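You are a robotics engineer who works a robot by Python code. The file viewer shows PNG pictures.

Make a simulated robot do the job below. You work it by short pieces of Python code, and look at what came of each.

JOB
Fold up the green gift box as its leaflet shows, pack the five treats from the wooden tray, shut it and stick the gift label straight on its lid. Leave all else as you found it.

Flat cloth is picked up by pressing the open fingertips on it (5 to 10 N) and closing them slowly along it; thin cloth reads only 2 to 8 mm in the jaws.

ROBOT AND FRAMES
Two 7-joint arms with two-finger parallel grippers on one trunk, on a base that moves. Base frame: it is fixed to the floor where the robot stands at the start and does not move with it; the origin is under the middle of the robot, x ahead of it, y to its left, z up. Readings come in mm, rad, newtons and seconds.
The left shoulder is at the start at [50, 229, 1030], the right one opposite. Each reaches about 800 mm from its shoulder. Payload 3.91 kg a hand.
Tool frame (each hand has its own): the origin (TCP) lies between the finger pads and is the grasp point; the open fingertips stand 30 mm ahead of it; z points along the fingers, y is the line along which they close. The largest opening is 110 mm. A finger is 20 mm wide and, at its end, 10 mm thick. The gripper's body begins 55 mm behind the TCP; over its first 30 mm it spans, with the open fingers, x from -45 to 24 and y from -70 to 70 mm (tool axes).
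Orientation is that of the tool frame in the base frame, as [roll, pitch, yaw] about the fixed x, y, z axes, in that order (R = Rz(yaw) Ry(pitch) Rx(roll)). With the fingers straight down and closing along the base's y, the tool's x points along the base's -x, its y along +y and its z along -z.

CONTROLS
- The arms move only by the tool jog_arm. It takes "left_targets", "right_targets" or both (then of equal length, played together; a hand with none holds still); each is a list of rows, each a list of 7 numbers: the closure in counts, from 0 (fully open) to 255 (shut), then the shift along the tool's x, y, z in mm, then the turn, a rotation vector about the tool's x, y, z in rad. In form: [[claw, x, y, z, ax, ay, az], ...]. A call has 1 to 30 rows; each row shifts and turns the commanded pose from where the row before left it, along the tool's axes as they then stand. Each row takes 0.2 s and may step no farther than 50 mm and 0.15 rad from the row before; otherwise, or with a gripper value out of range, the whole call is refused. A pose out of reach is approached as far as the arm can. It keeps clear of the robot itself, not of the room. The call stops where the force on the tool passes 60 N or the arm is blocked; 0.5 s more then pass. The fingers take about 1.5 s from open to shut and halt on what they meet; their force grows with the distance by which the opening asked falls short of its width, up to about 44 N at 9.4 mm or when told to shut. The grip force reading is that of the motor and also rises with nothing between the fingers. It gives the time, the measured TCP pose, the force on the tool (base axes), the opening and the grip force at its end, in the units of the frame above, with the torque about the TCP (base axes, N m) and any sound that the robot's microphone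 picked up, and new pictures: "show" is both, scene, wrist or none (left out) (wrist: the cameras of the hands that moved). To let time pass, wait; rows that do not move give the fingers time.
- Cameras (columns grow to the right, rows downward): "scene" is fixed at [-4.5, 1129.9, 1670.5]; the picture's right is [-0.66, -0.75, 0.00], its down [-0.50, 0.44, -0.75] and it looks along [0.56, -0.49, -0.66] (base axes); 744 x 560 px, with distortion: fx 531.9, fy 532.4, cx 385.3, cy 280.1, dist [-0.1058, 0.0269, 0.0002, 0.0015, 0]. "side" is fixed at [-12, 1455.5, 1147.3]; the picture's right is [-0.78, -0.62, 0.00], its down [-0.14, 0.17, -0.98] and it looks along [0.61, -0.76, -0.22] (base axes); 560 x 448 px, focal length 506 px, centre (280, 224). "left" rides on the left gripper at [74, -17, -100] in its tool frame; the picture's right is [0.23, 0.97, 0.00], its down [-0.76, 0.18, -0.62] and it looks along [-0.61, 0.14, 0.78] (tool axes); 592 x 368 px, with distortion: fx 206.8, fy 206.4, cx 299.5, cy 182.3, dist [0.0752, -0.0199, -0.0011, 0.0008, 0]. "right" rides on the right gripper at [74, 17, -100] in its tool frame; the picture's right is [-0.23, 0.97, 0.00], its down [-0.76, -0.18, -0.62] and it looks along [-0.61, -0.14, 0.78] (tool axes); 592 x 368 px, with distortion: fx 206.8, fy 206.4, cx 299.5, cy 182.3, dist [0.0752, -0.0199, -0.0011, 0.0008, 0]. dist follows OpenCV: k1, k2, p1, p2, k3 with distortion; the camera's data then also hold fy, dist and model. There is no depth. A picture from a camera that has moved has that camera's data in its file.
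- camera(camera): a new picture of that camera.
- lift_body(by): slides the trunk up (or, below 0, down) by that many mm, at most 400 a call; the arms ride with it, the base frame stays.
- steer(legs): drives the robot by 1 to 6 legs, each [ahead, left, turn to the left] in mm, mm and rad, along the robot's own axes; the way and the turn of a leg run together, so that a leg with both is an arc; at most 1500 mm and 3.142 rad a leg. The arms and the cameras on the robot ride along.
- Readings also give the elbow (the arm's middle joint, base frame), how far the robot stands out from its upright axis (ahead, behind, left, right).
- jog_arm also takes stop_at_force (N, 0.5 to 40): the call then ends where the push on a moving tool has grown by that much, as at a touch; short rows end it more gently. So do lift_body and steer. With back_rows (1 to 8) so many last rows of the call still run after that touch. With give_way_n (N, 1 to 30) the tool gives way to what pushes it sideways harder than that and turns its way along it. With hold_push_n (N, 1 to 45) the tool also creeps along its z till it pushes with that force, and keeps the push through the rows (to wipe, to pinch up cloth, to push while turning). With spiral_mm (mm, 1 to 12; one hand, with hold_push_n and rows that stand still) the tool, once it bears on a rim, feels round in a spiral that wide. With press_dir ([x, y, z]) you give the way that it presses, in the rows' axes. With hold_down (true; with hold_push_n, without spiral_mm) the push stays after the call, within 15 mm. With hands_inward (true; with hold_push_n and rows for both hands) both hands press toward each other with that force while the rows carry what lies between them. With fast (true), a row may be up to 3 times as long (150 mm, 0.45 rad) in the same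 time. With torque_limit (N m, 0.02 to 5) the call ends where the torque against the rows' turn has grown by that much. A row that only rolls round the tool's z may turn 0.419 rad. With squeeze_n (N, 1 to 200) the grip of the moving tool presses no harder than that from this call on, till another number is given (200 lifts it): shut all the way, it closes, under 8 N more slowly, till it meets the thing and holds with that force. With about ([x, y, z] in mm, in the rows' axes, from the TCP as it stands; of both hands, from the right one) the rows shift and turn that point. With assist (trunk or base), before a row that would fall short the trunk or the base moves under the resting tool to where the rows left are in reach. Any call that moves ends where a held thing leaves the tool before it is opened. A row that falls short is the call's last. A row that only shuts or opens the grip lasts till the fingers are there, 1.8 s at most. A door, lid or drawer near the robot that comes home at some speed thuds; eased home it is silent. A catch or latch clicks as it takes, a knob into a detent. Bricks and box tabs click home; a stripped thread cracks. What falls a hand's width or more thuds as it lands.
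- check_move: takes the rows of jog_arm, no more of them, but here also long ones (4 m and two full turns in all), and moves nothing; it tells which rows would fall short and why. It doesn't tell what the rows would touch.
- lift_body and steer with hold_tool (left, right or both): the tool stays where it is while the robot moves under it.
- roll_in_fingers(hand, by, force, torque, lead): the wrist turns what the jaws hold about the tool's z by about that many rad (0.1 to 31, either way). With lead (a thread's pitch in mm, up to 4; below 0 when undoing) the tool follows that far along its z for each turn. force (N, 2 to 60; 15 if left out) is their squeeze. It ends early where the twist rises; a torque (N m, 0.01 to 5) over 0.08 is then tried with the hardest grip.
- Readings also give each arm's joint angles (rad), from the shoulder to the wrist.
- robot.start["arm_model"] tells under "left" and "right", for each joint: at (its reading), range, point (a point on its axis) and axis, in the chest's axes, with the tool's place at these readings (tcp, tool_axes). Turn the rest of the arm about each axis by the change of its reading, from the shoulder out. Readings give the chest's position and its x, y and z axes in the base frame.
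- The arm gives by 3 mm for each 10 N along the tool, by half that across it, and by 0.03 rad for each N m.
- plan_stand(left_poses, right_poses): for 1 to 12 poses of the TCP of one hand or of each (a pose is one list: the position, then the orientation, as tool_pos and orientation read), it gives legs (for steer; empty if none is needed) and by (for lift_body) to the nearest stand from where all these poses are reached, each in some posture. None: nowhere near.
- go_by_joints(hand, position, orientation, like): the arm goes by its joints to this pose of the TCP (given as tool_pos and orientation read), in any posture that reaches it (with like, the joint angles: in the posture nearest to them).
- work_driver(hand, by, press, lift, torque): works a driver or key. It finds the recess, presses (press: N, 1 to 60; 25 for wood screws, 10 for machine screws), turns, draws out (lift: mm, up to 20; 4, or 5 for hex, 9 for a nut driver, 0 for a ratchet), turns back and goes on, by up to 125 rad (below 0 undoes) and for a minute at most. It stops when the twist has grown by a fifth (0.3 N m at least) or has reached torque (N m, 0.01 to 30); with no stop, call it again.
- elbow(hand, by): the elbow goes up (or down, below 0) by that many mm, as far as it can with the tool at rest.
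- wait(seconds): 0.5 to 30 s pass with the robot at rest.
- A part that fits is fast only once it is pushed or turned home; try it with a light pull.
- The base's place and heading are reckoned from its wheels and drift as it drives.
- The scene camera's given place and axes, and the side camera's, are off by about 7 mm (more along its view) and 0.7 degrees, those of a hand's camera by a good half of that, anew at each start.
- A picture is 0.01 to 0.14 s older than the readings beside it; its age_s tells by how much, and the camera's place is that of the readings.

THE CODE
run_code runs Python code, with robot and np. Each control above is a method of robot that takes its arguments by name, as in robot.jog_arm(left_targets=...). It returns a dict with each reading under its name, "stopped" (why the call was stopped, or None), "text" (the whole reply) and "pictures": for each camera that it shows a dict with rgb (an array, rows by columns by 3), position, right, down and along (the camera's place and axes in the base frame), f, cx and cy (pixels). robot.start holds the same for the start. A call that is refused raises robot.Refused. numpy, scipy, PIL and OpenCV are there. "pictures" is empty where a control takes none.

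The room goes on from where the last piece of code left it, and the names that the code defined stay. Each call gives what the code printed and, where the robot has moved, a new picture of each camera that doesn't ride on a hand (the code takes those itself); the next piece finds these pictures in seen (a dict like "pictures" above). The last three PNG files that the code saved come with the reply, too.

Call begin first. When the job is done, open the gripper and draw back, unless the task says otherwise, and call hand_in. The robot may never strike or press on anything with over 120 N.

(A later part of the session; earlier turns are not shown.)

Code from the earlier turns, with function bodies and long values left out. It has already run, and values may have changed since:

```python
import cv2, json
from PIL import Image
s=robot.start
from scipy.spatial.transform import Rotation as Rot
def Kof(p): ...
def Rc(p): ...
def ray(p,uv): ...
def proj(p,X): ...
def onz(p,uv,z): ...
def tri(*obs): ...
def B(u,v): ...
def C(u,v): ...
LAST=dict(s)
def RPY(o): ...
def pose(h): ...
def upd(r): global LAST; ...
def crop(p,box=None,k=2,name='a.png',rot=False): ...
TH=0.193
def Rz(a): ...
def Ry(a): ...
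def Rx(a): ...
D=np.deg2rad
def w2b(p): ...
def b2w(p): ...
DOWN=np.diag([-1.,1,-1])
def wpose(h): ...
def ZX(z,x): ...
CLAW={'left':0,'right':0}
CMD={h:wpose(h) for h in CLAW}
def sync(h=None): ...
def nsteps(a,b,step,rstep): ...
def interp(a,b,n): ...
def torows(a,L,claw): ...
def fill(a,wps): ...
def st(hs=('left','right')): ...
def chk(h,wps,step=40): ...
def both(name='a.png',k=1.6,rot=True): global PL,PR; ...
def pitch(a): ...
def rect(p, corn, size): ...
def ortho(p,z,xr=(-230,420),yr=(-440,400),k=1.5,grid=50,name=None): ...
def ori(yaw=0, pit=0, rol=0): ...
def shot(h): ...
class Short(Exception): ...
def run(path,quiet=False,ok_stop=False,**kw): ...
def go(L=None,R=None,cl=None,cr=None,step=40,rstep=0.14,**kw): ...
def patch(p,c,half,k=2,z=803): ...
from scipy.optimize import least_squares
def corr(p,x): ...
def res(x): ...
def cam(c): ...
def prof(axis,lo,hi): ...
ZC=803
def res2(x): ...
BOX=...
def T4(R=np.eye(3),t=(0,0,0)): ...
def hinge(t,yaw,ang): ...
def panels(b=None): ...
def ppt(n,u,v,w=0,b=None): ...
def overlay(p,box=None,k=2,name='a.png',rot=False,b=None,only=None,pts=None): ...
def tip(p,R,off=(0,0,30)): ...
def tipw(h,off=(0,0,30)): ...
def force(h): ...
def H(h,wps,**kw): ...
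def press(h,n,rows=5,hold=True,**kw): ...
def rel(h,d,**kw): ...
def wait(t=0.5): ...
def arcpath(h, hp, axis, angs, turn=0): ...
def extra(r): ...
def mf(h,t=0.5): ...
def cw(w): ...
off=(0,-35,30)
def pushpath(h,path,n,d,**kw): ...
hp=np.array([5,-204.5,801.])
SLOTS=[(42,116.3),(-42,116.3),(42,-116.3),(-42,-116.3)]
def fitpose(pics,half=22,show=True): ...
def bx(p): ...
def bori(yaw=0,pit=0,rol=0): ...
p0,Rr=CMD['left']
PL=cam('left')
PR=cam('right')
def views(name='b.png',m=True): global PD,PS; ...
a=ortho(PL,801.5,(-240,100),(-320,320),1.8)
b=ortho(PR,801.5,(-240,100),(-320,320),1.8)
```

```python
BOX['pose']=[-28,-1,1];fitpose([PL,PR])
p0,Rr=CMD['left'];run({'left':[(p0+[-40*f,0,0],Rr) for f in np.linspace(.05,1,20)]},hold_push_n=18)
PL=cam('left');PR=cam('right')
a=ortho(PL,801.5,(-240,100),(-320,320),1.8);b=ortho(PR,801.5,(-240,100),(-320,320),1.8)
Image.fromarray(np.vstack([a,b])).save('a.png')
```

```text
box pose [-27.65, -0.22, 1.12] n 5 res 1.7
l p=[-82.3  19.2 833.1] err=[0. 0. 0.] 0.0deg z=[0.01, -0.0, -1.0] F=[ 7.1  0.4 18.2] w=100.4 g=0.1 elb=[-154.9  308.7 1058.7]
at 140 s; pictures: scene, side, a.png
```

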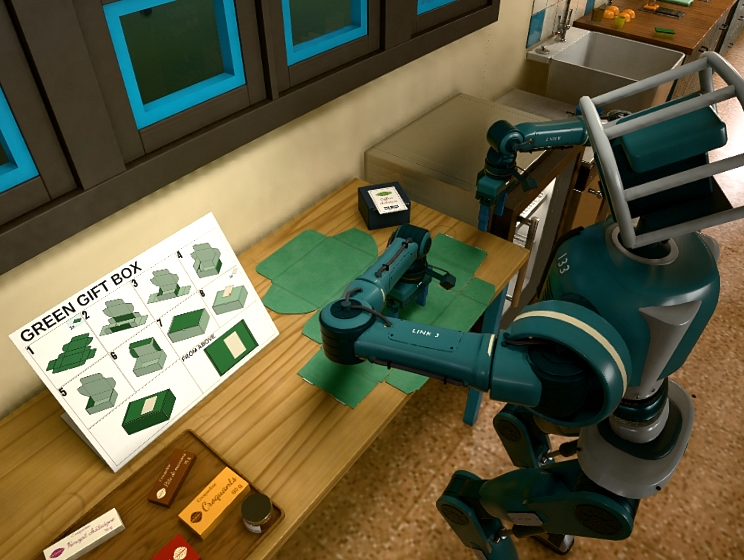

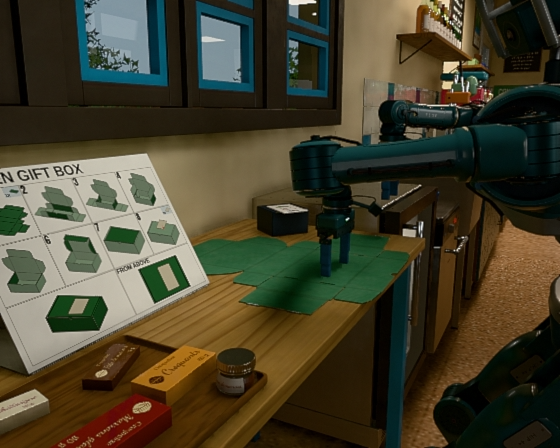

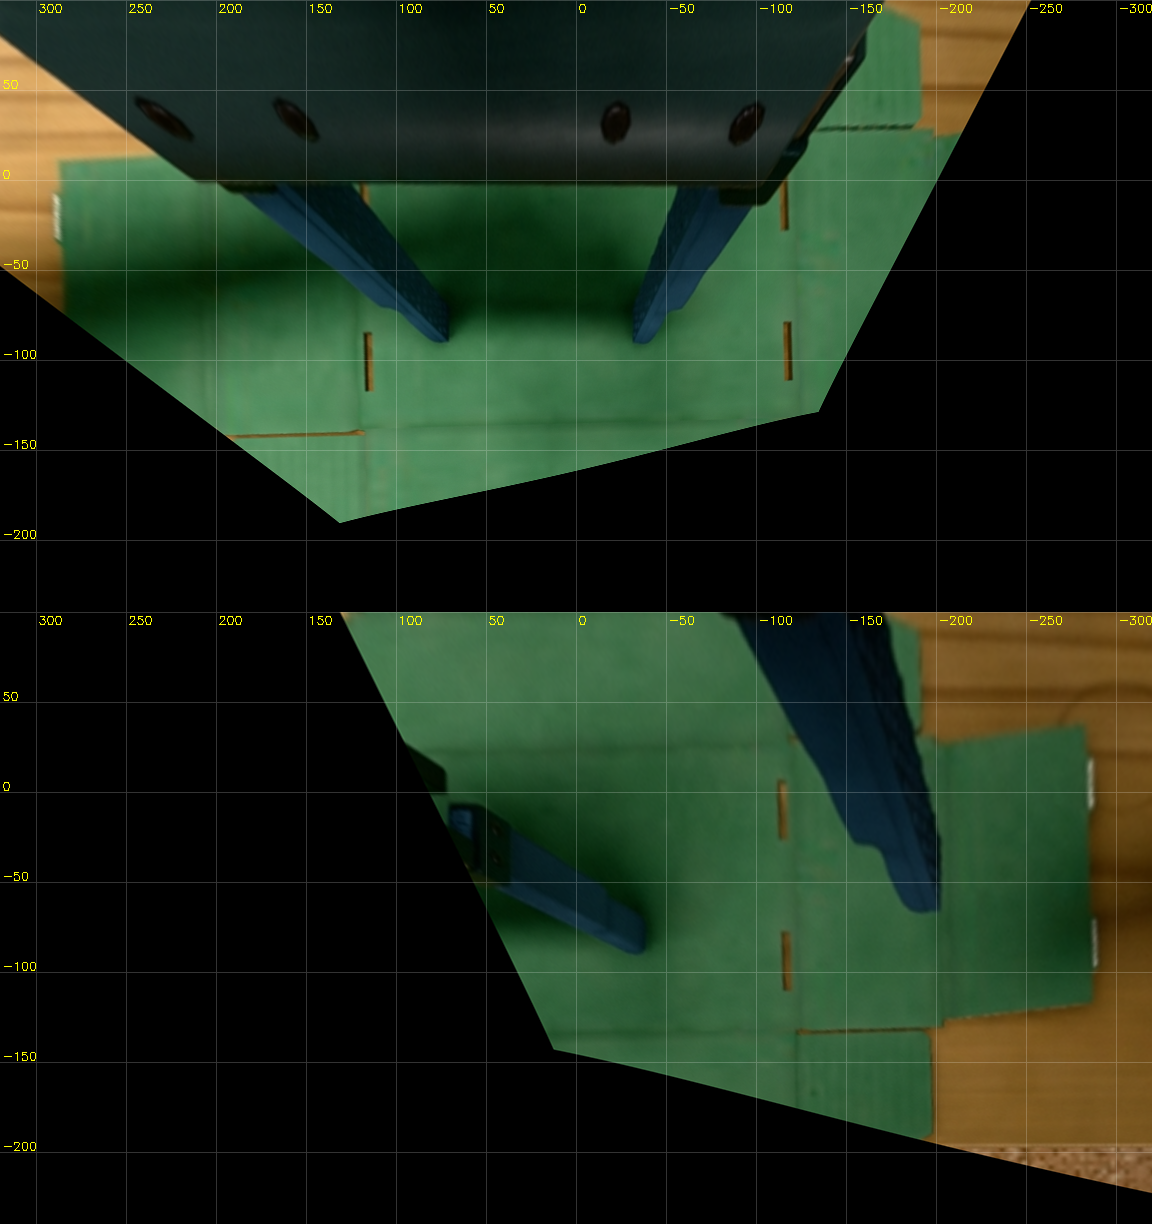

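```python
def hold(h,p,R,w=100,n=18,up=20):
    c=tipw(h);H(h,[tip([c[0],c[1],max(c[2],ZC+up)],CMD[h][1]),tip([p[0],p[1],ZC+up],R),tip([p[0],p[1],ZC+5],R)],quiet=True,**{'cl' if h=='left' else 'cr':cw(w)})
    press(h,n)
hold('left',[-15,30],DOWN)
p0,Rr=CMD['left'];run({'left':[(p0+[-32*f,0,0],Rr) for f in np.linspace(.05,1,20)]},hold_push_n=20)
press('left',20)
BOX['pose']=[-80,0,1.5];PL=cam('left');PR=cam('right');fitpose([PL,PR])
for t in (45,35):
    Rr=bori(0,t);e=bx([-156.5,-85,0])
    chk('right',[tip(e+[-50,-60,90],Rr),tip(e+[-40,0,-20],Rr),tip(e+[0,0,-20],Rr),tip(bx([-55,-85,50]),Rr)])
```

```text
l p=[-18.4  30.6 833.1] err=[0. 0. 0.] 0.0deg z=[-0.0, -0.0, -1.0] F=[-2.2  4.7 18.5] w=100.5 g=0.1 elb=[-152.   294.4 1055.7]
l p=[-45.6  28.6 832.8] err=[0. 0. 0.] 0.0deg z=[0.0, 0.0, -1.0] F=[ 7.2  1.6 20.3] w=99.9 g=0.1 elb=[-158.5  308.  1057. ]
l p=[-45.9  29.7 832.7] err=[0. 0. 0.] 0.0deg z=[0.0, 0.0, -1.0] F=[ 6.1  0.9 21.1] w=100.3 g=0.0 elb=[-158.5  308.  1057. ]
box pose [-76.31, -2.68, 2.01] n 4 res 1.9
right right hand would fall short: row 1, 2, 3, 4 (row 1: joint 4 at its end (1 is at the shoulder); short by 141.0 mm and 0.524 rad; another posture of the arm reaches the last pose; with assist the robot looks for a place from which the rows are in reach)
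right right hand would fall short: row 1, 2, 3, 4 (row 1: joint 4 at its end (1 is at the shoulder); short by 129.0 mm and 0.367 rad; another posture of the arm reaches the last pose; with assist the robot looks for a place from which the rows are in reach)
at 148 s; pictures: scene, side
```

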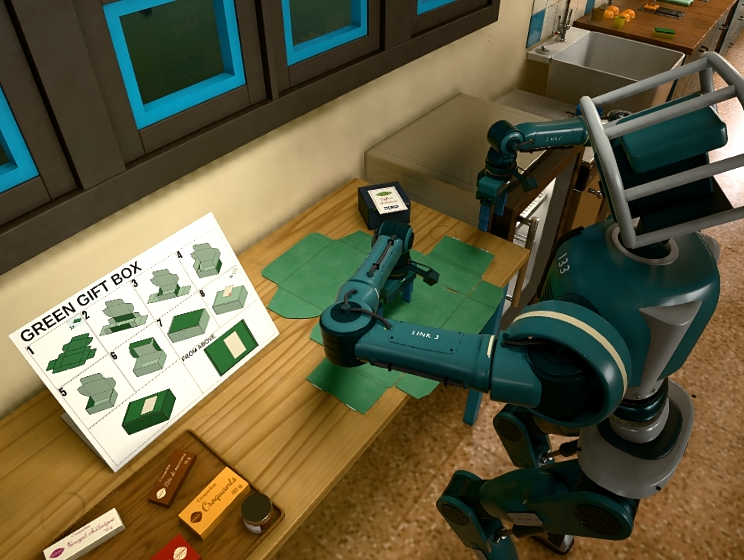

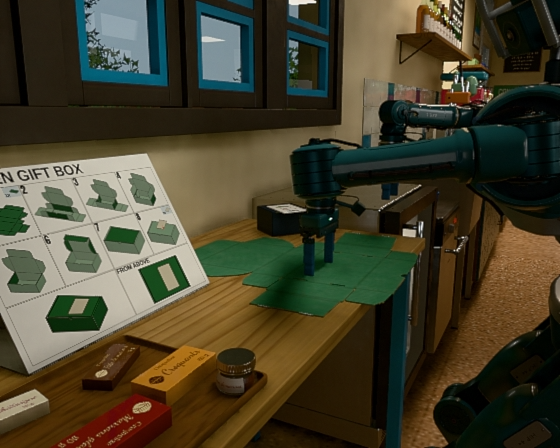

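```python
rel('left',[0,0,8],quiet=True)
r=upd(robot.lift_body(by=90));sync();st()
go(L=[tip([-50,35,825],bori())],quiet=True)
for t in (45,35):
    Rr=bori(0,t);e=bx([-156.5,-85,0])
    chk('right',[tip(e+[0,0,70],Rr),tip(e+[-25,0,20],Rr),tip(e+[-15,0,-20],Rr),tip(e+[0,0,-20],Rr),tip(bx([-55,-85,50]),Rr)])
```

```text
l p=[-51.5  28.7 920.6] err=[0. 0. 0.] 0.0deg z=[-0.01, -0.0, -1.0] F=[-0.2 -0.4  0.8] w=100.5 g=0.1 elb=[-158.9  307.7 1145.3]
r p=[-122.1 -260.  1048.3] err=[0. 0. 0.] 0.0deg z=[0.0, -0.0, -1.0] F=[-0.   0.9  1.4] w=70.1 g=0.0 elb=[-302.7 -500.4 1217.4]
right right hand would fall short: row 1, 2, 3, 4, 5 (row 1: joint 4 at its end (1 is at the shoulder); short by 149.0 mm and 0.454 rad; another posture of the arm reaches the last pose; with assist the robot looks for a place from which the rows are in reach)
right right hand would fall short: row 1, 2, 3, 4 (row 1: joint 4 at its end (1 is at the shoulder); short by 124.0 mm and 0.297 rad; another posture of the arm reaches the last pose; with assist the robot looks for a place from which the rows are in reach)
at 151 s; pictures: scene, side
```

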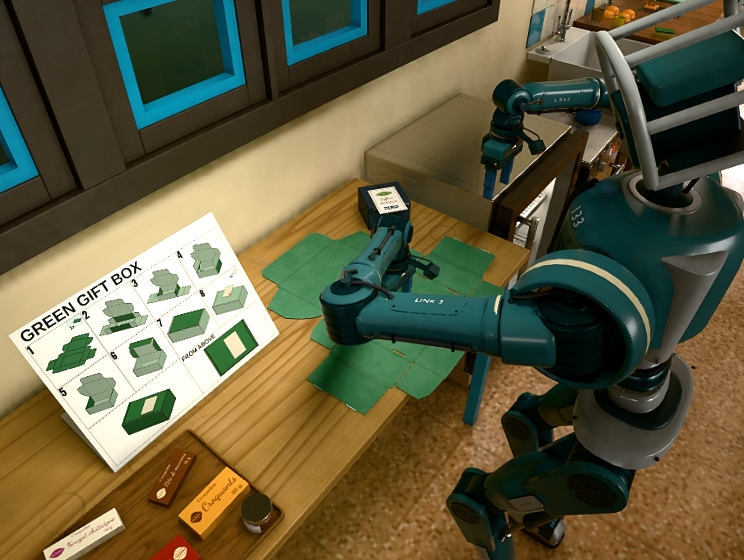

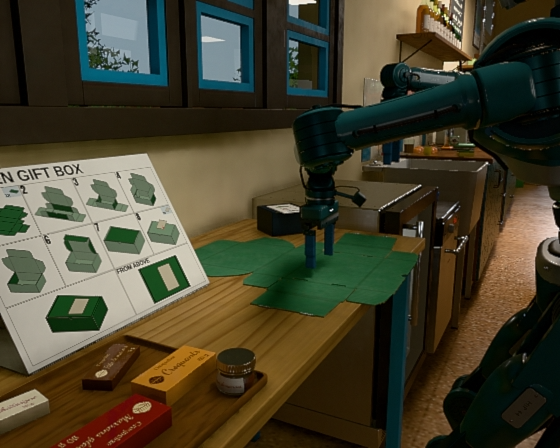

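```python
AM=s['arm_model']
def fk(h,q,pts=False):
    m=AM[h];T=np.eye(4);P=[]
    for a,p,q0,qi in zip(m['axis'],m['point'],m['at'],q):
        P.append((T@[*p,1])[:3])
        a=np.array(a)/np.linalg.norm(a);R=Rot.from_rotvec(a*(qi-q0)).as_matrix();T=T@T4(R,np.array(p)-R@p)
    Rc_=np.array(LAST['chest axes']).T;pc=np.array(LAST['chest position'])
    U,_,Vt=np.linalg.svd(np.array(m['tool_axes']).T)
    p=b2w(pc+Rc_@(T@[*m['tcp'],1])[:3]);R=Rz(-TH)@Rc_@T[:3,:3]@(U@Vt)
    if pts: return p,R,b2w(pc+np.array(P)@Rc_.T)
    return p,R
def ik(h,p,R,q0=None,w=2.):
    q0=np.array(LAST[h+'_joint angles'] if q0 is None else q0);rg=np.array(AM[h]['range'])
    def f(q):
        a,b=fk(h,q);return np.r_[a-p,300*Rot.from_matrix(R.T@b).as_rotvec(),w*(q-q0)]
    so=least_squares(f,np.clip(q0,rg[:,0]+.06,rg[:,1]-.06),bounds=(rg[:,0]+.05,rg[:,1]-.05),max_nfev=60)
    return so.x,np.linalg.norm(so.fun[:6])
for h in CLAW:
    p,R,Pj=fk(h,LAST[h+'_joint angles'],True);print(h,p,wpose(h)[0],LAST[h+'_joint angles']);print(Pj)
q=np.array(LAST['right_joint angles'])
for j4 in (0.05,.5,1,1.5,2,2.3,2.51):
    q[3]=j4;Pj=fk('right',q,True)[2];print(j4,np.linalg.norm(Pj[5]-Pj[1]))
for t in (45,35,25):
    Rr=bori(0,t);e=bx([-156.5,-85,0])
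    for w in [tip(e+[0,0,70],Rr),tip(e+[-25,0,20],Rr),tip(e+[-15,0,-20],Rr),tip(bx([-55,-85,50]),Rr)]:
        q,er=ik('right',*w);Pj=fk('right',q,True)[2];print(t,np.round(q,2).tolist(),round(er,1),Pj[3],Pj[5])
```

```text
left [-49.4  35.9 851.1] [-50.7  35.6 851.2] [1.314, 0.347, -1.686, 1.525, 1.34, -1.36, 1.26]
[[-454.6  157.5 1186. ]
 [-453.9  221.9 1186. ]
 [-369.   252.6 1163.8]
 [-165.   305.5 1108. ]
 [-115.4  224.4 1083.5]
 [ -48.4   36.6 1041.1]
 [ -48.6   36.3  986.1]]
right [-122.3 -260.5 1047.7] [-121.8 -259.5 1048.4] [1.766, 1.079, -1.621, 2.087, -1.429, 1.63, -2.145]
[[-458.2 -171.7 1186. ]
 [-458.9 -236.1 1186. ]
 [-416.8 -318.6 1194.6]
 [-300.8 -501.7 1216.8]
 [-232.4 -432.  1225.4]
 [-122.2 -260.8 1237.7]
 [-122.2 -260.7 1182.7]]
0.05 610.7860803963493
0.5 600.9146422339591
1 554.5015122129508
1.5 473.6263441121627
2 363.32683881072654
2.3 285.82332664905454
2.51 227.66289534800376
45 [1.34, 0.14, -2.3, 2.46, -2.81, 1.95, -0.71] 17.0 [-161.2 -269.4 1103.7] [-381.4  -84.8 1015.3]
45 [1.33, -0.03, -2.52, 2.41, -2.81, 1.93, -0.45] 2.1 [-161.8 -218.9 1096.9] [-409.8  -96.6  978.8]
45 [1.28, -0.02, -2.52, 2.28, -2.81, 1.84, -0.49] 18.1 [-166.3 -220.9 1082.9] [-395.8  -81.5  947.7]
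45 [1.51, 0.34, -2.28, 2.3, -2.81, 1.55, -0.89] 0.1 [-163.8 -328.  1154.9] [-283.7  -94.9 1007.6]
35 [1.17, 0.38, -1.99, 2.46, -2.75, 1.87, -1.07] 20.8 [-191.1 -336.2 1064.6] [-346.6  -80.1 1040.9]
35 [1.28, 0.23, -2.32, 2.46, -2.81, 1.79, -0.74] 0.1 [-170.7 -295.4 1086.3] [-380.8  -97.5 1002.3]
35 [1.34, 0.12, -2.48, 2.33, -2.81, 1.64, -0.59] 0.1 [-161.4 -263.  1100.6] [-370.8  -97.4  962.3]
35 [1.21, 0.56, -1.85, 2.27, -2.71, 1.56, -1.34] 0.0 [-206.7 -386.2 1084.3] [-254.4  -94.  1032.2]
25 [1.23, 0.46, -1.87, 2.46, -2.49, 1.73, -1.16] 13.3 [-192.6 -360.3 1085.1] [-313.8  -85.8 1066.1]
25 [1.04, 0.49, -1.96, 2.46, -2.76, 1.75, -1.16] 0.1 [-221.9 -369.1 1035.6] [-347.6  -96.4 1021.4]
25 [1.05, 0.48, -2.07, 2.34, -2.81, 1.62, -1.13] 0.1 [-219.1 -366.8 1038. ] [-337.6  -96.4  981.4]
25 [1.27, 0.56, -1.79, 2.22, -2.44, 1.48, -1.43] 0.0 [-201.4 -388.4 1102.4] [-221.2  -92.8 1051.4]
at 151 s; pictures: none, as the robot has not moved
```

```python
hold('left',bx([28,40,0]),bori(),100,20)
Rr=bori(0,25);off=(-10,0,30);e=bx([-156.5,-85,0]);dn=Rr[:,2]
wps=[tip(e+[40,-40,150],bori(0,0),off),tip(e+[-12,0,60],bori(0,12),off),tip(e+[-12,0,5],Rr,off),tip(e+dn*25+[-10,0,0],Rr,off)]
chk('right',wps+[tip(bx([-56,-85,48]),Rr,off)])
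```

```text
l p=[-49.7  39.4 833.3] err=[0. 0. 0.] 0.0deg z=[-0.0, 0.0, -1.0] F=[-3.5  3.9 19.2] w=100.6 g=0.9 elb=[-166.8  303.1 1098. ]
right right hand would fall short: row 3 (row 3: the arm would meet the robot's body; short by 6.0 mm and 0.017 rad; another posture of the arm reaches the last pose; with assist the robot looks for a place from which the rows are in reach)
at 154 s; pictures: scene, side
```

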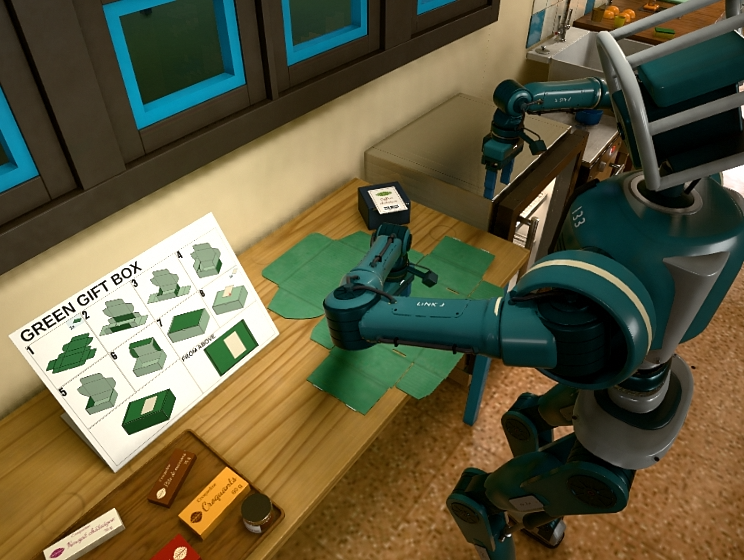

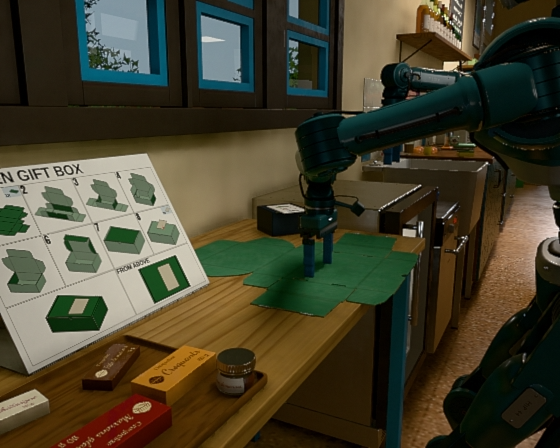

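```python
Rr=bori(0,23);e=bx([-156.5,-100,0]);dn=Rr[:,2]
wps=[tip(e+[40,-40,150],bori(0,0),off),tip(e+[-10,0,50],bori(0,8),off),tip(e+[-10,0,-5],bori(0,15),off),tip(e+dn*25+[-8,0,0],Rr,off)]
r=chk('right',wps+[tip(bx([-56,-100,48]),Rr,off)])
if 'every row' in r['text']:
    go(R=wps,cr=255,step=25)
    PR=cam('right');overlay(PR,(60,0,540,230),2.6,'a.png',True);views()
```

```text
right every row is in reach
r p=[-250.  -108.8  801.9] err=[-1.7 -0.3 -0.8] 0.3deg z=[0.39, 0.01, -0.92] F=[ 0.3 -0.4  0. ] w=0.0 g=33.9 elb=[-203.6 -372.4 1066.5]
at 157 s; pictures: scene, side, a.png, b.png
```

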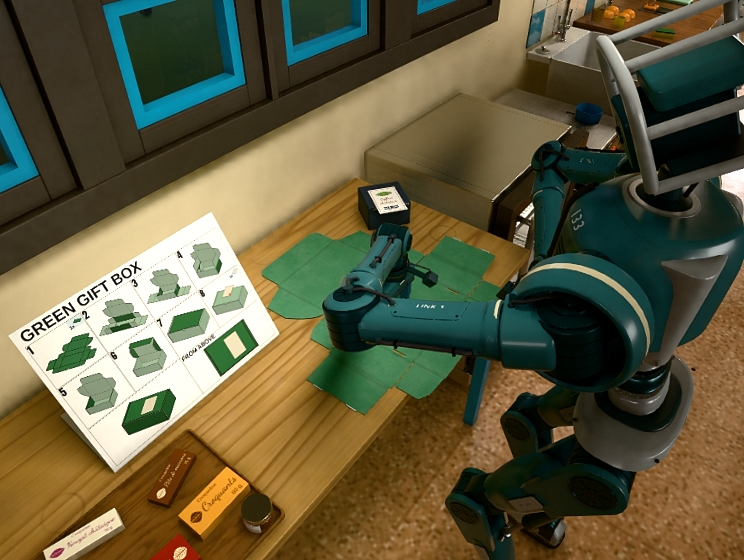

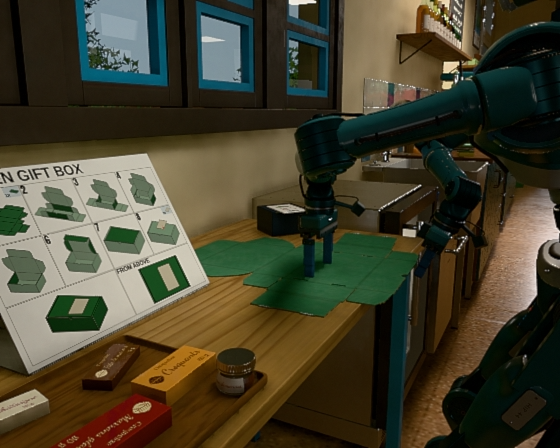

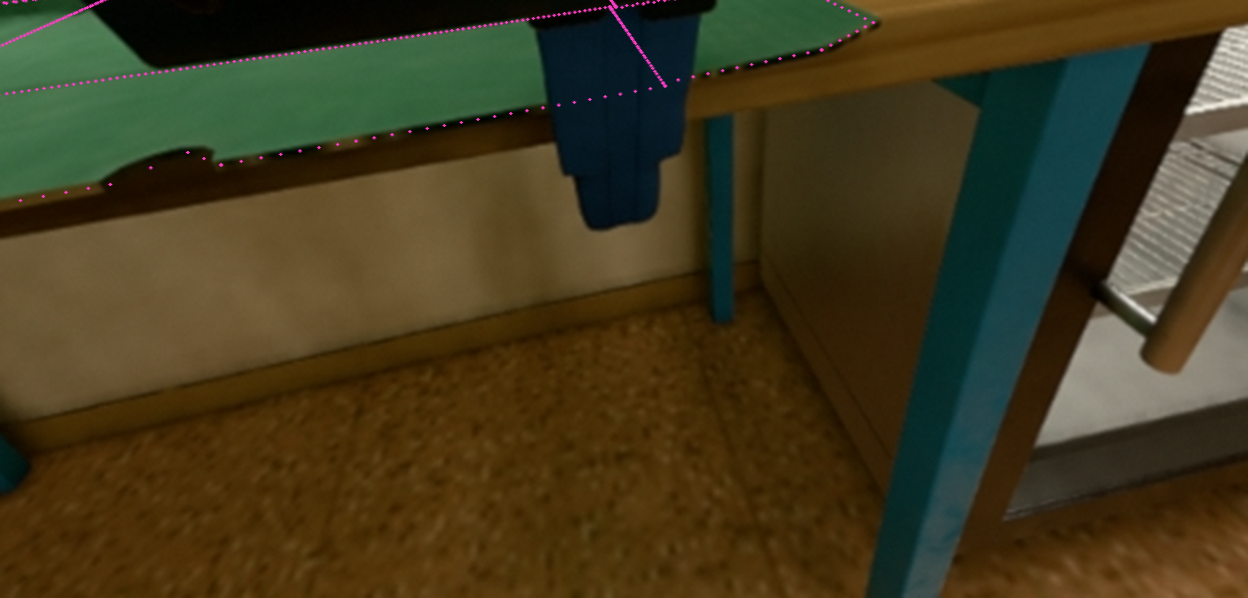

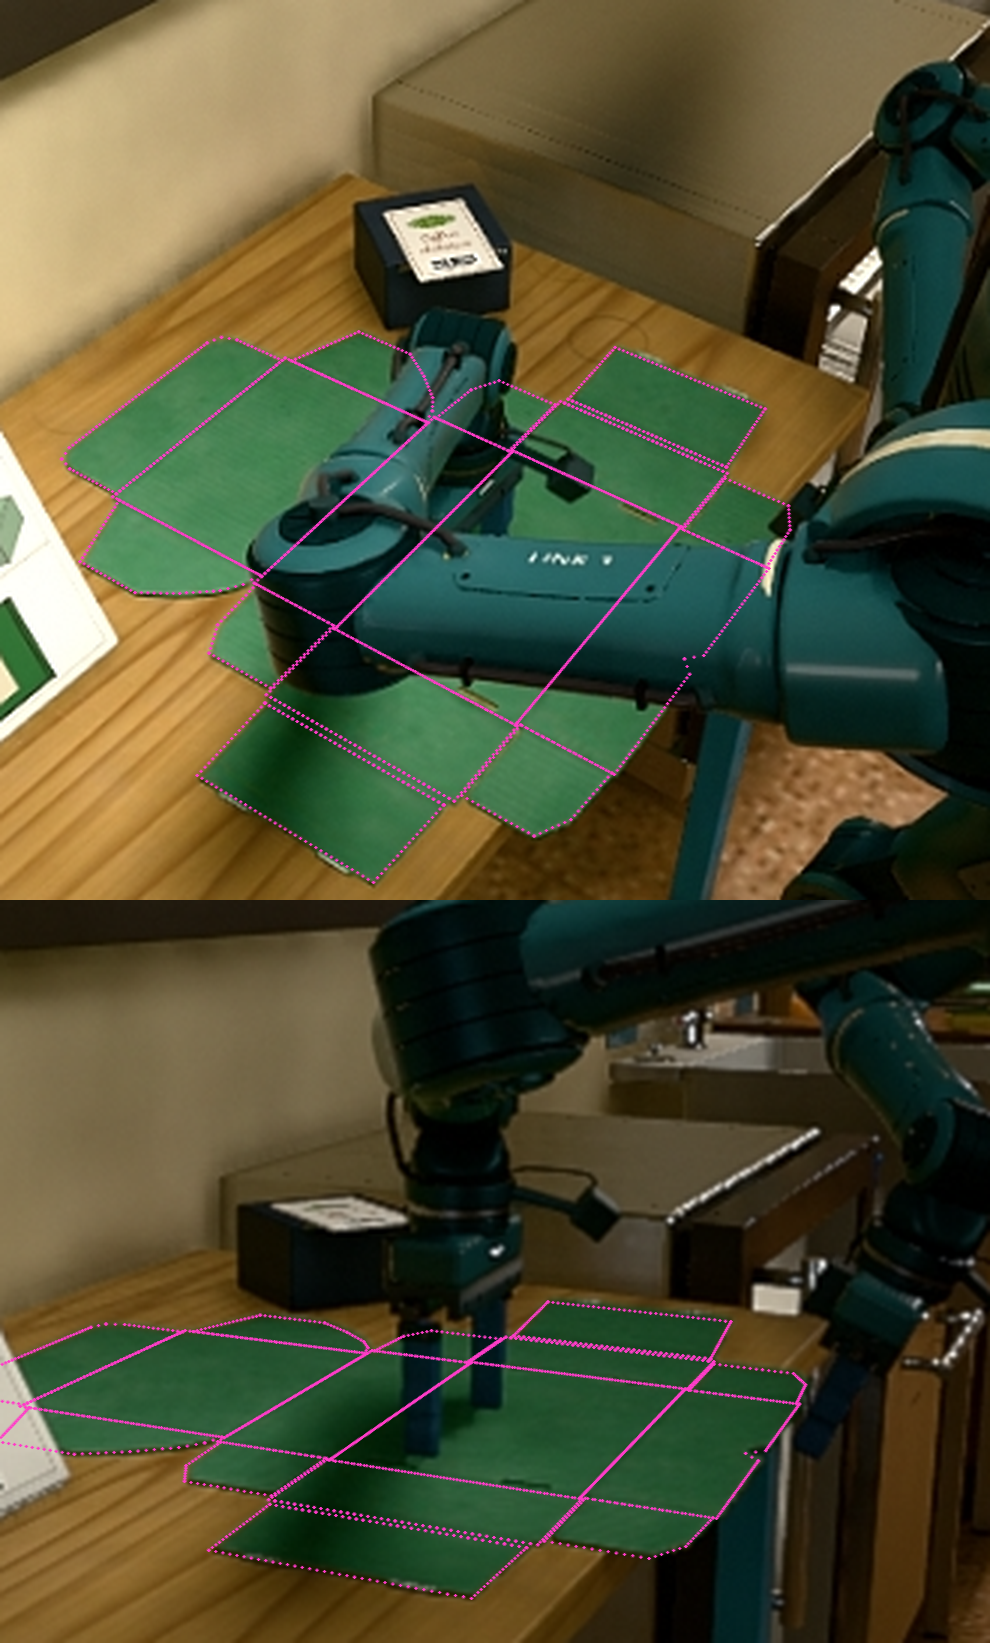

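```python
def fwpose(th,y=-100,tilt=23):
    Rr=bori(0,tilt);a=D(th);n=np.array([-np.sin(a),0,-np.cos(a)]);u=np.array([-np.cos(a),0,np.sin(a)]);hp=np.array([-78.5,y,0])
    if th<=90-tilt: c=bx(hp+78*u+n)+Rr[:,2]*25
    else: c=bx(hp+53*u+n)
    return tip(c,Rr,off)
go(R=[fwpose(0)],step=1,stop_at_force=3)
print(tipw('right',off),fwpose(0)[0])
for a0,a1 in((0,10),(10,25),(25,45),(45,67)):
    run({'right':[fwpose(a) for a in np.linspace(a0,a1,9)]},quiet=True);print(a1,mf('right'),wpose('right')[0]-CMD['right'][0])
BOX['F']=67;views()
```

```text
r p=[-244.2 -109.3  802.4] err=[-3.9 -0.8  0.7] 0.4deg z=[0.39, 0.01, -0.92] F=[-1.6 -0.6 -0.3] w=0.0 g=33.7 elb=[-203.9 -374.4 1072.8]
[-223.4 -108.7  778.6] [-240.4 -108.5  801.7]
10 [-2.6 -1.  -2.1] [-3.  -0.1 -0.1]
25 [-4.8 -2.5 -2.4] [-2.4 -0.6  1.1]
45 [-4.8 -1.8 -1. ] [-2.9 -0.8  1.2]
67 [-2.8  0.  -1.7] [-2.3  0.3  1.2]
at 170 s; pictures: scene, side, b.png
```

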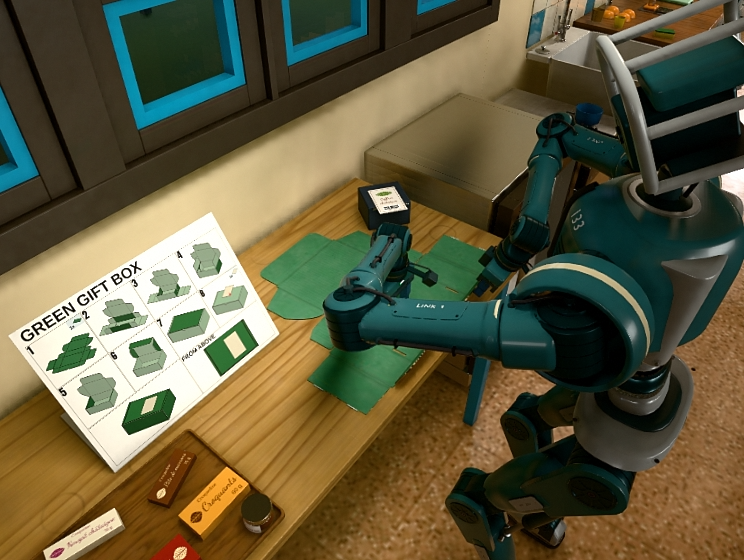

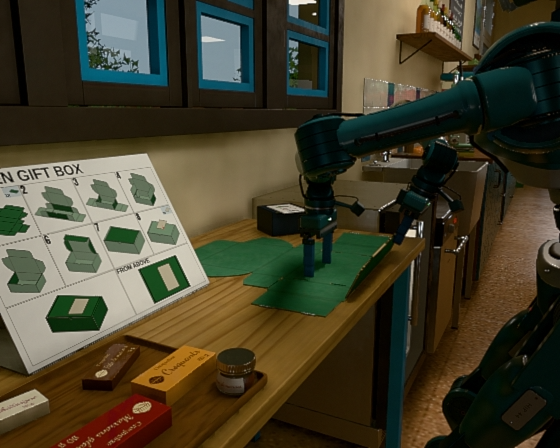

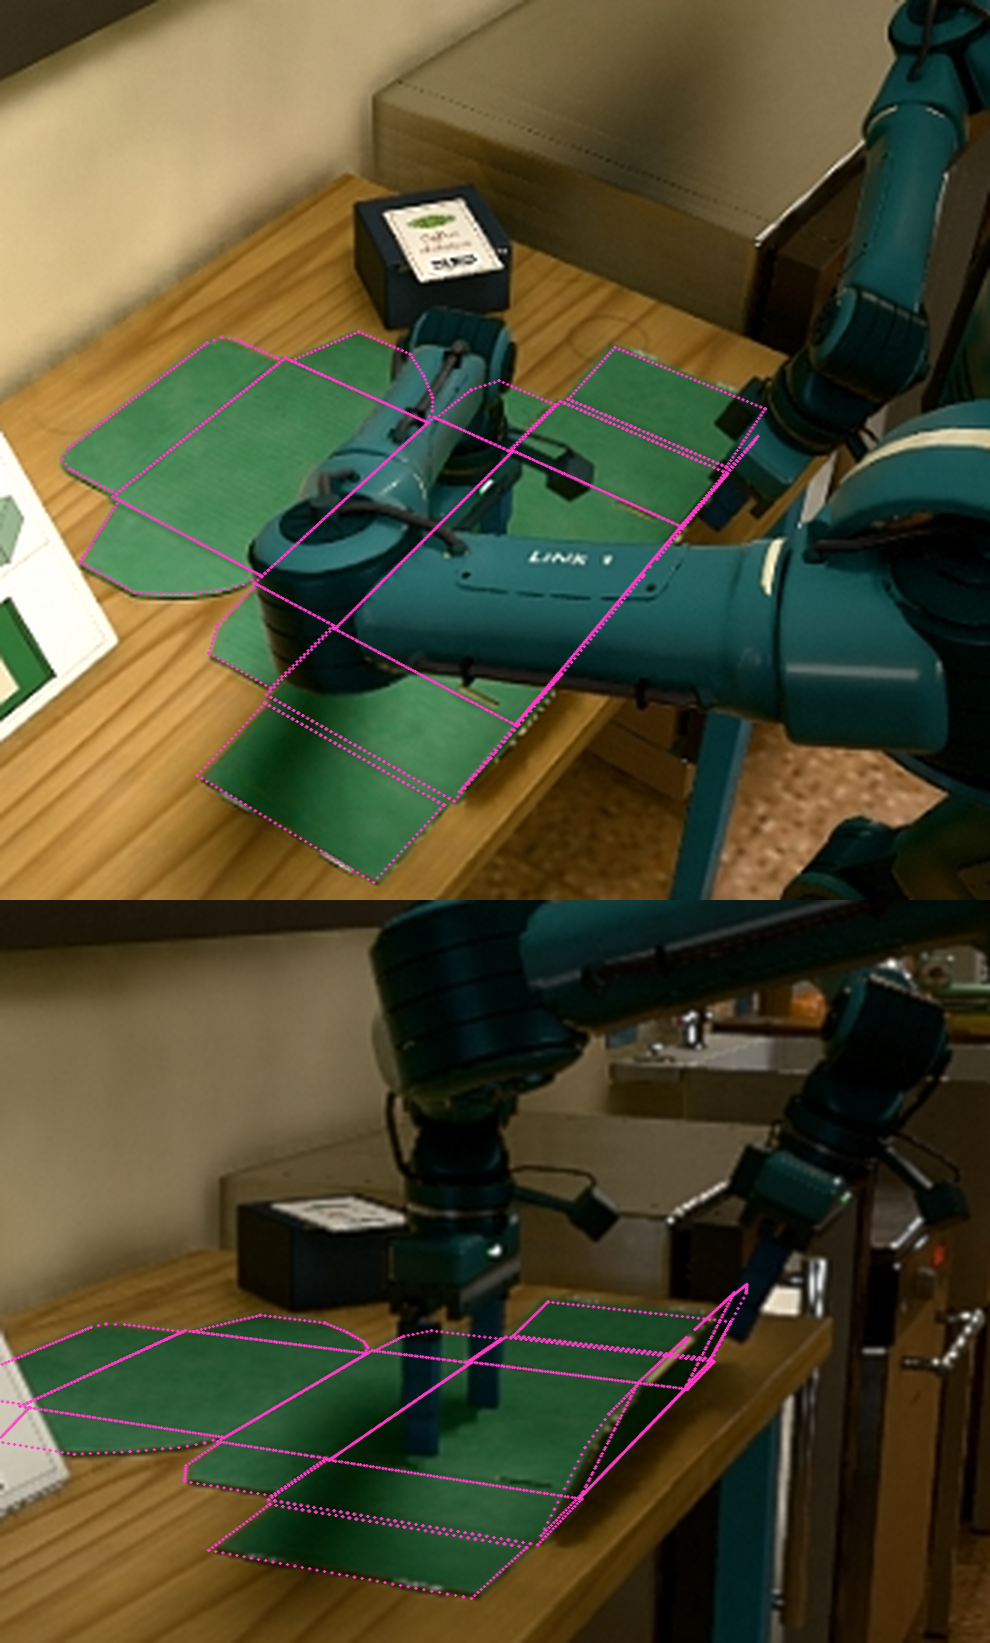

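```python
from scipy.ndimage import map_coordinates
def escore(pics,names,b,edges=None):
    tot=[];P=panels(b)
    for p in pics:
        if 'lab' not in p:
            im=np.log(p['rgb'].astype(np.float32)+12);p['lab']=cv2.GaussianBlur(im,(0,0),.7)
        for n in names:
            T,poly=P[n];q=np.array(poly+poly[:1],float)
            for a,c in zip(q[:-1],q[1:]):
                if n!='base' and a[0]==0 and c[0]==0: continue
                t=np.linspace(.03,.97,max(2,int(np.linalg.norm(c-a)/3)))[:,None];L=a+(c-a)*t
                Xb=w2b((np.c_[L,np.zeros(len(L)),np.ones(len(L))]@T.T)[:,:3]);cc=(Xb-p['position'])@Rc(p)
                ok=(cc[:,2]>5)&(np.hypot(cc[:,0],cc[:,1])<1.75*cc[:,2]);uv=proj(p,Xb);d=np.gradient(uv,axis=0);nn=np.c_[-d[:,1],d[:,0]]/(np.linalg.norm(d,axis=1,keepdims=True)+1e-9)
                ok&=(uv[:,0]>2)&(uv[:,1]>2)&(uv[:,0]<p['rgb'].shape[1]-3)&(uv[:,1]<p['rgb'].shape[0]-3)
                uv[~ok]=5;nn[~ok]=0
                g=0
                for ch in range(3):
                    f=lambda w:map_coordinates(p['lab'][...,ch],[w[:,1],w[:,0]],order=1,mode='nearest')
                    g=g+(f(uv+nn)-f(uv-nn))**2
                tot.append(np.minimum(np.sqrt(g),.45))
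    return np.concatenate(tot).mean()
def fitang(key,names,pics,lo,hi,stp=1.):
    A=np.arange(lo,hi+.01,stp);S=np.array([escore(pics,names,{**BOX,key:a}) for a in A]);BOX[key]=float(A[S.argmax()])
    print(key,BOX[key],'score',round(S.max(),3),'median',round(float(np.median(S)),3));return BOX[key]
run({'right':[fwpose(a) for a in np.linspace(67,112,16)]},quiet=True);print(mf('right',1.0),wpose('right')[0]-CMD['right'][0])
views(m=False);fitang('F',['F','eFL','eFR'],[PS,PD],90,125)
run({'right':[fwpose(a) for a in np.linspace(112,67,16)]},quiet=True);rel('right',[-10,0,30],quiet=True)
PR=cam('right');views(m=False);fitang('F',['F','eFL','eFR'],[PS,PD,PR],60,110);views();overlay(PR,(60,0,540,230),2.6,'a.png',True);
```

```text
[-3.8 -0.4  1.3] [-2.   0.2  0.4]
F 105.0 score 0.297 median 0.236
F 75.0 score 0.319 median 0.183
at 179 s; pictures: scene, side, b.png, a.png
```

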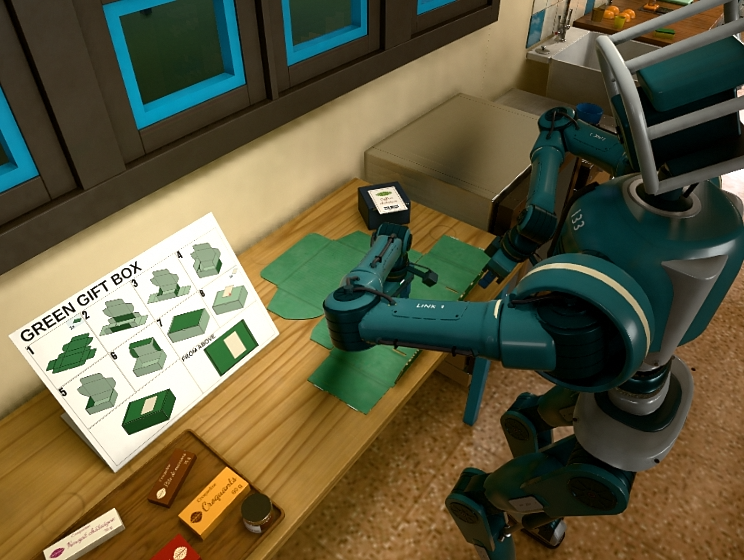

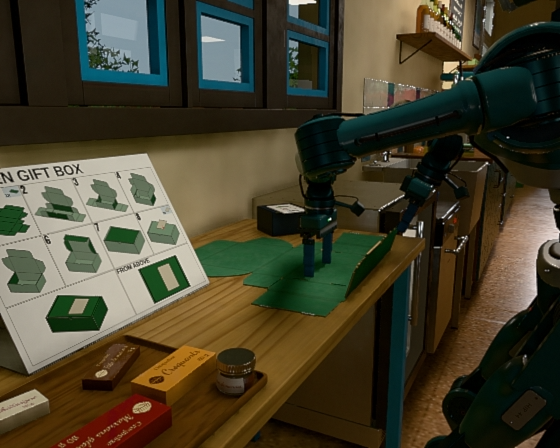

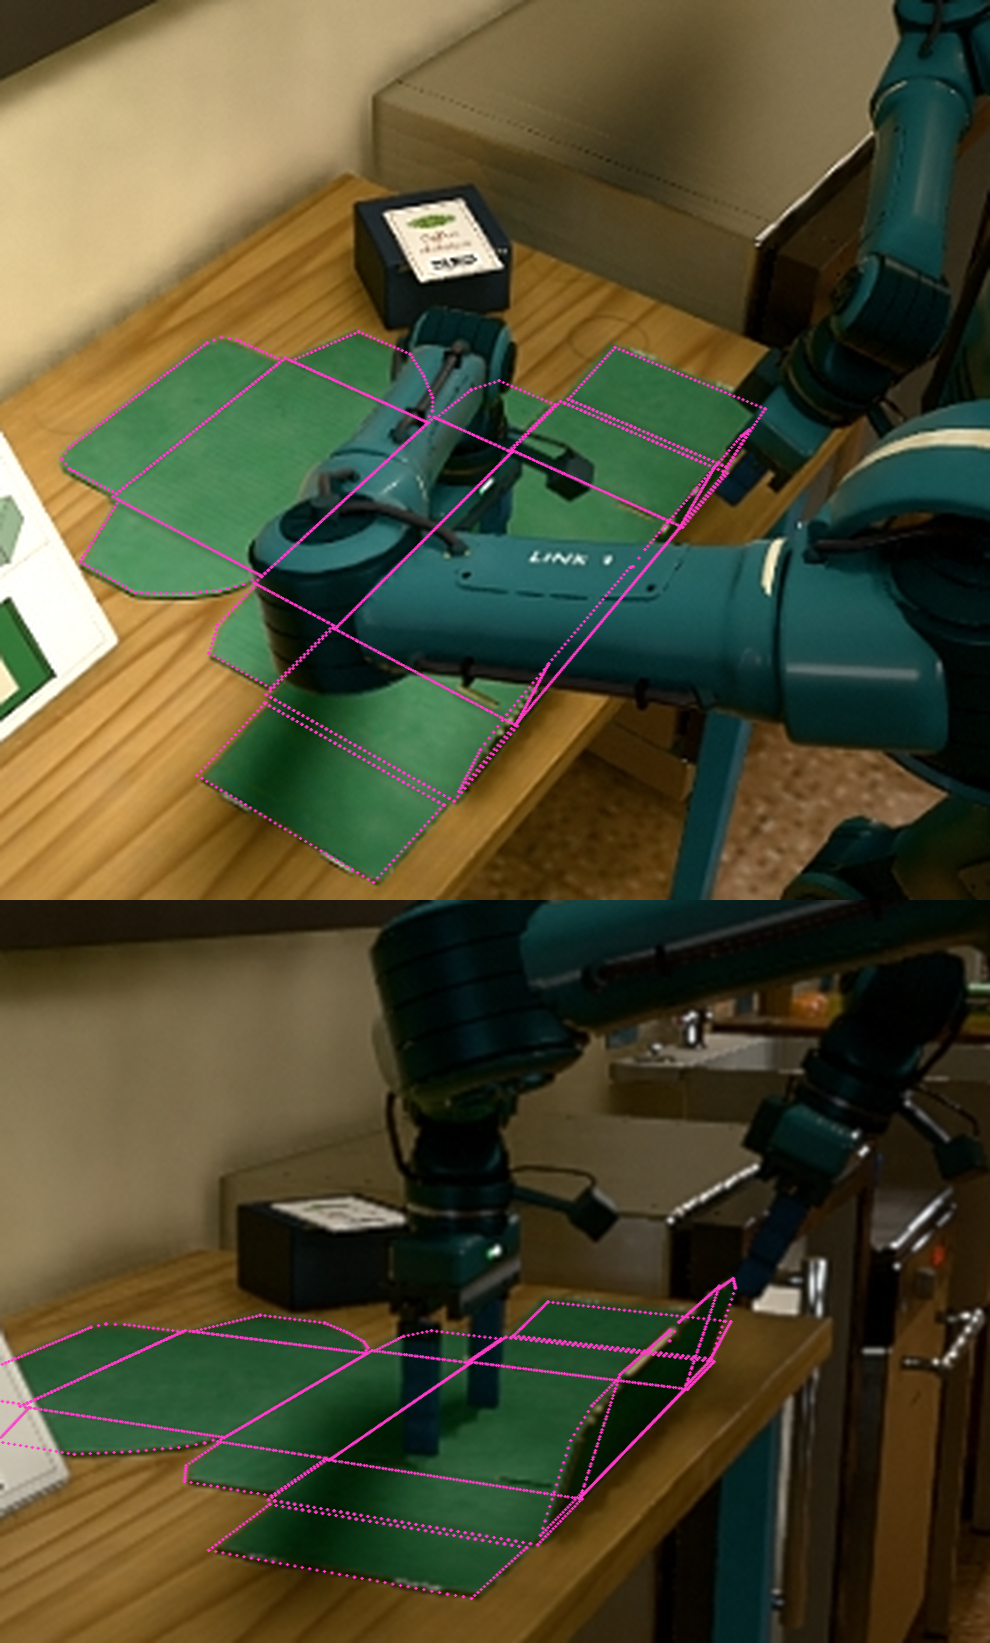

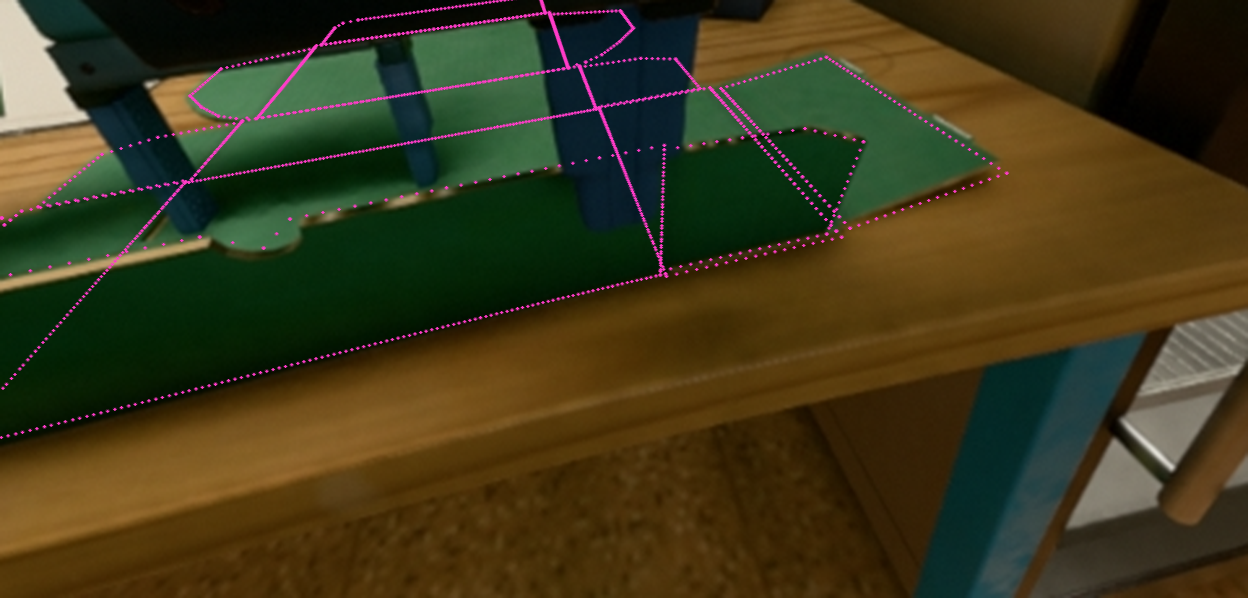

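```python
go(R=[fwpose(67)],quiet=True)
run({'right':[fwpose(a) for a in np.linspace(67,126,22)]},quiet=True);print(mf('right',1.0),wpose('right')[0]-CMD['right'][0])
views(m=False);fitang('F',['F','eFL','eFR'],[PS,PD],100,135)
run({'right':[fwpose(a) for a in np.linspace(126,75,16)]},quiet=True);go(R=[tip(bx([-120,-100,110]),bori(0,0))],quiet=True)
PR=cam('right');PL=cam('left');fitpose([PL,PR]);views(m=False);fitang('F',['F','eFL','eFR'],[PS,PD,PR],60,110);views();overlay(PR,(60,0,540,230),2.6,'a.png',True);
```

```text
[-3.7 -0.5  2.6] [-2.1  0.1  2.3]
F 122.0 score 0.269 median 0.248
box pose [-74.23, -3.97, 2.74] n 2 res 1.5
F 62.0 score 0.305 median 0.202
at 189 s; pictures: scene, side, b.png, a.png
```

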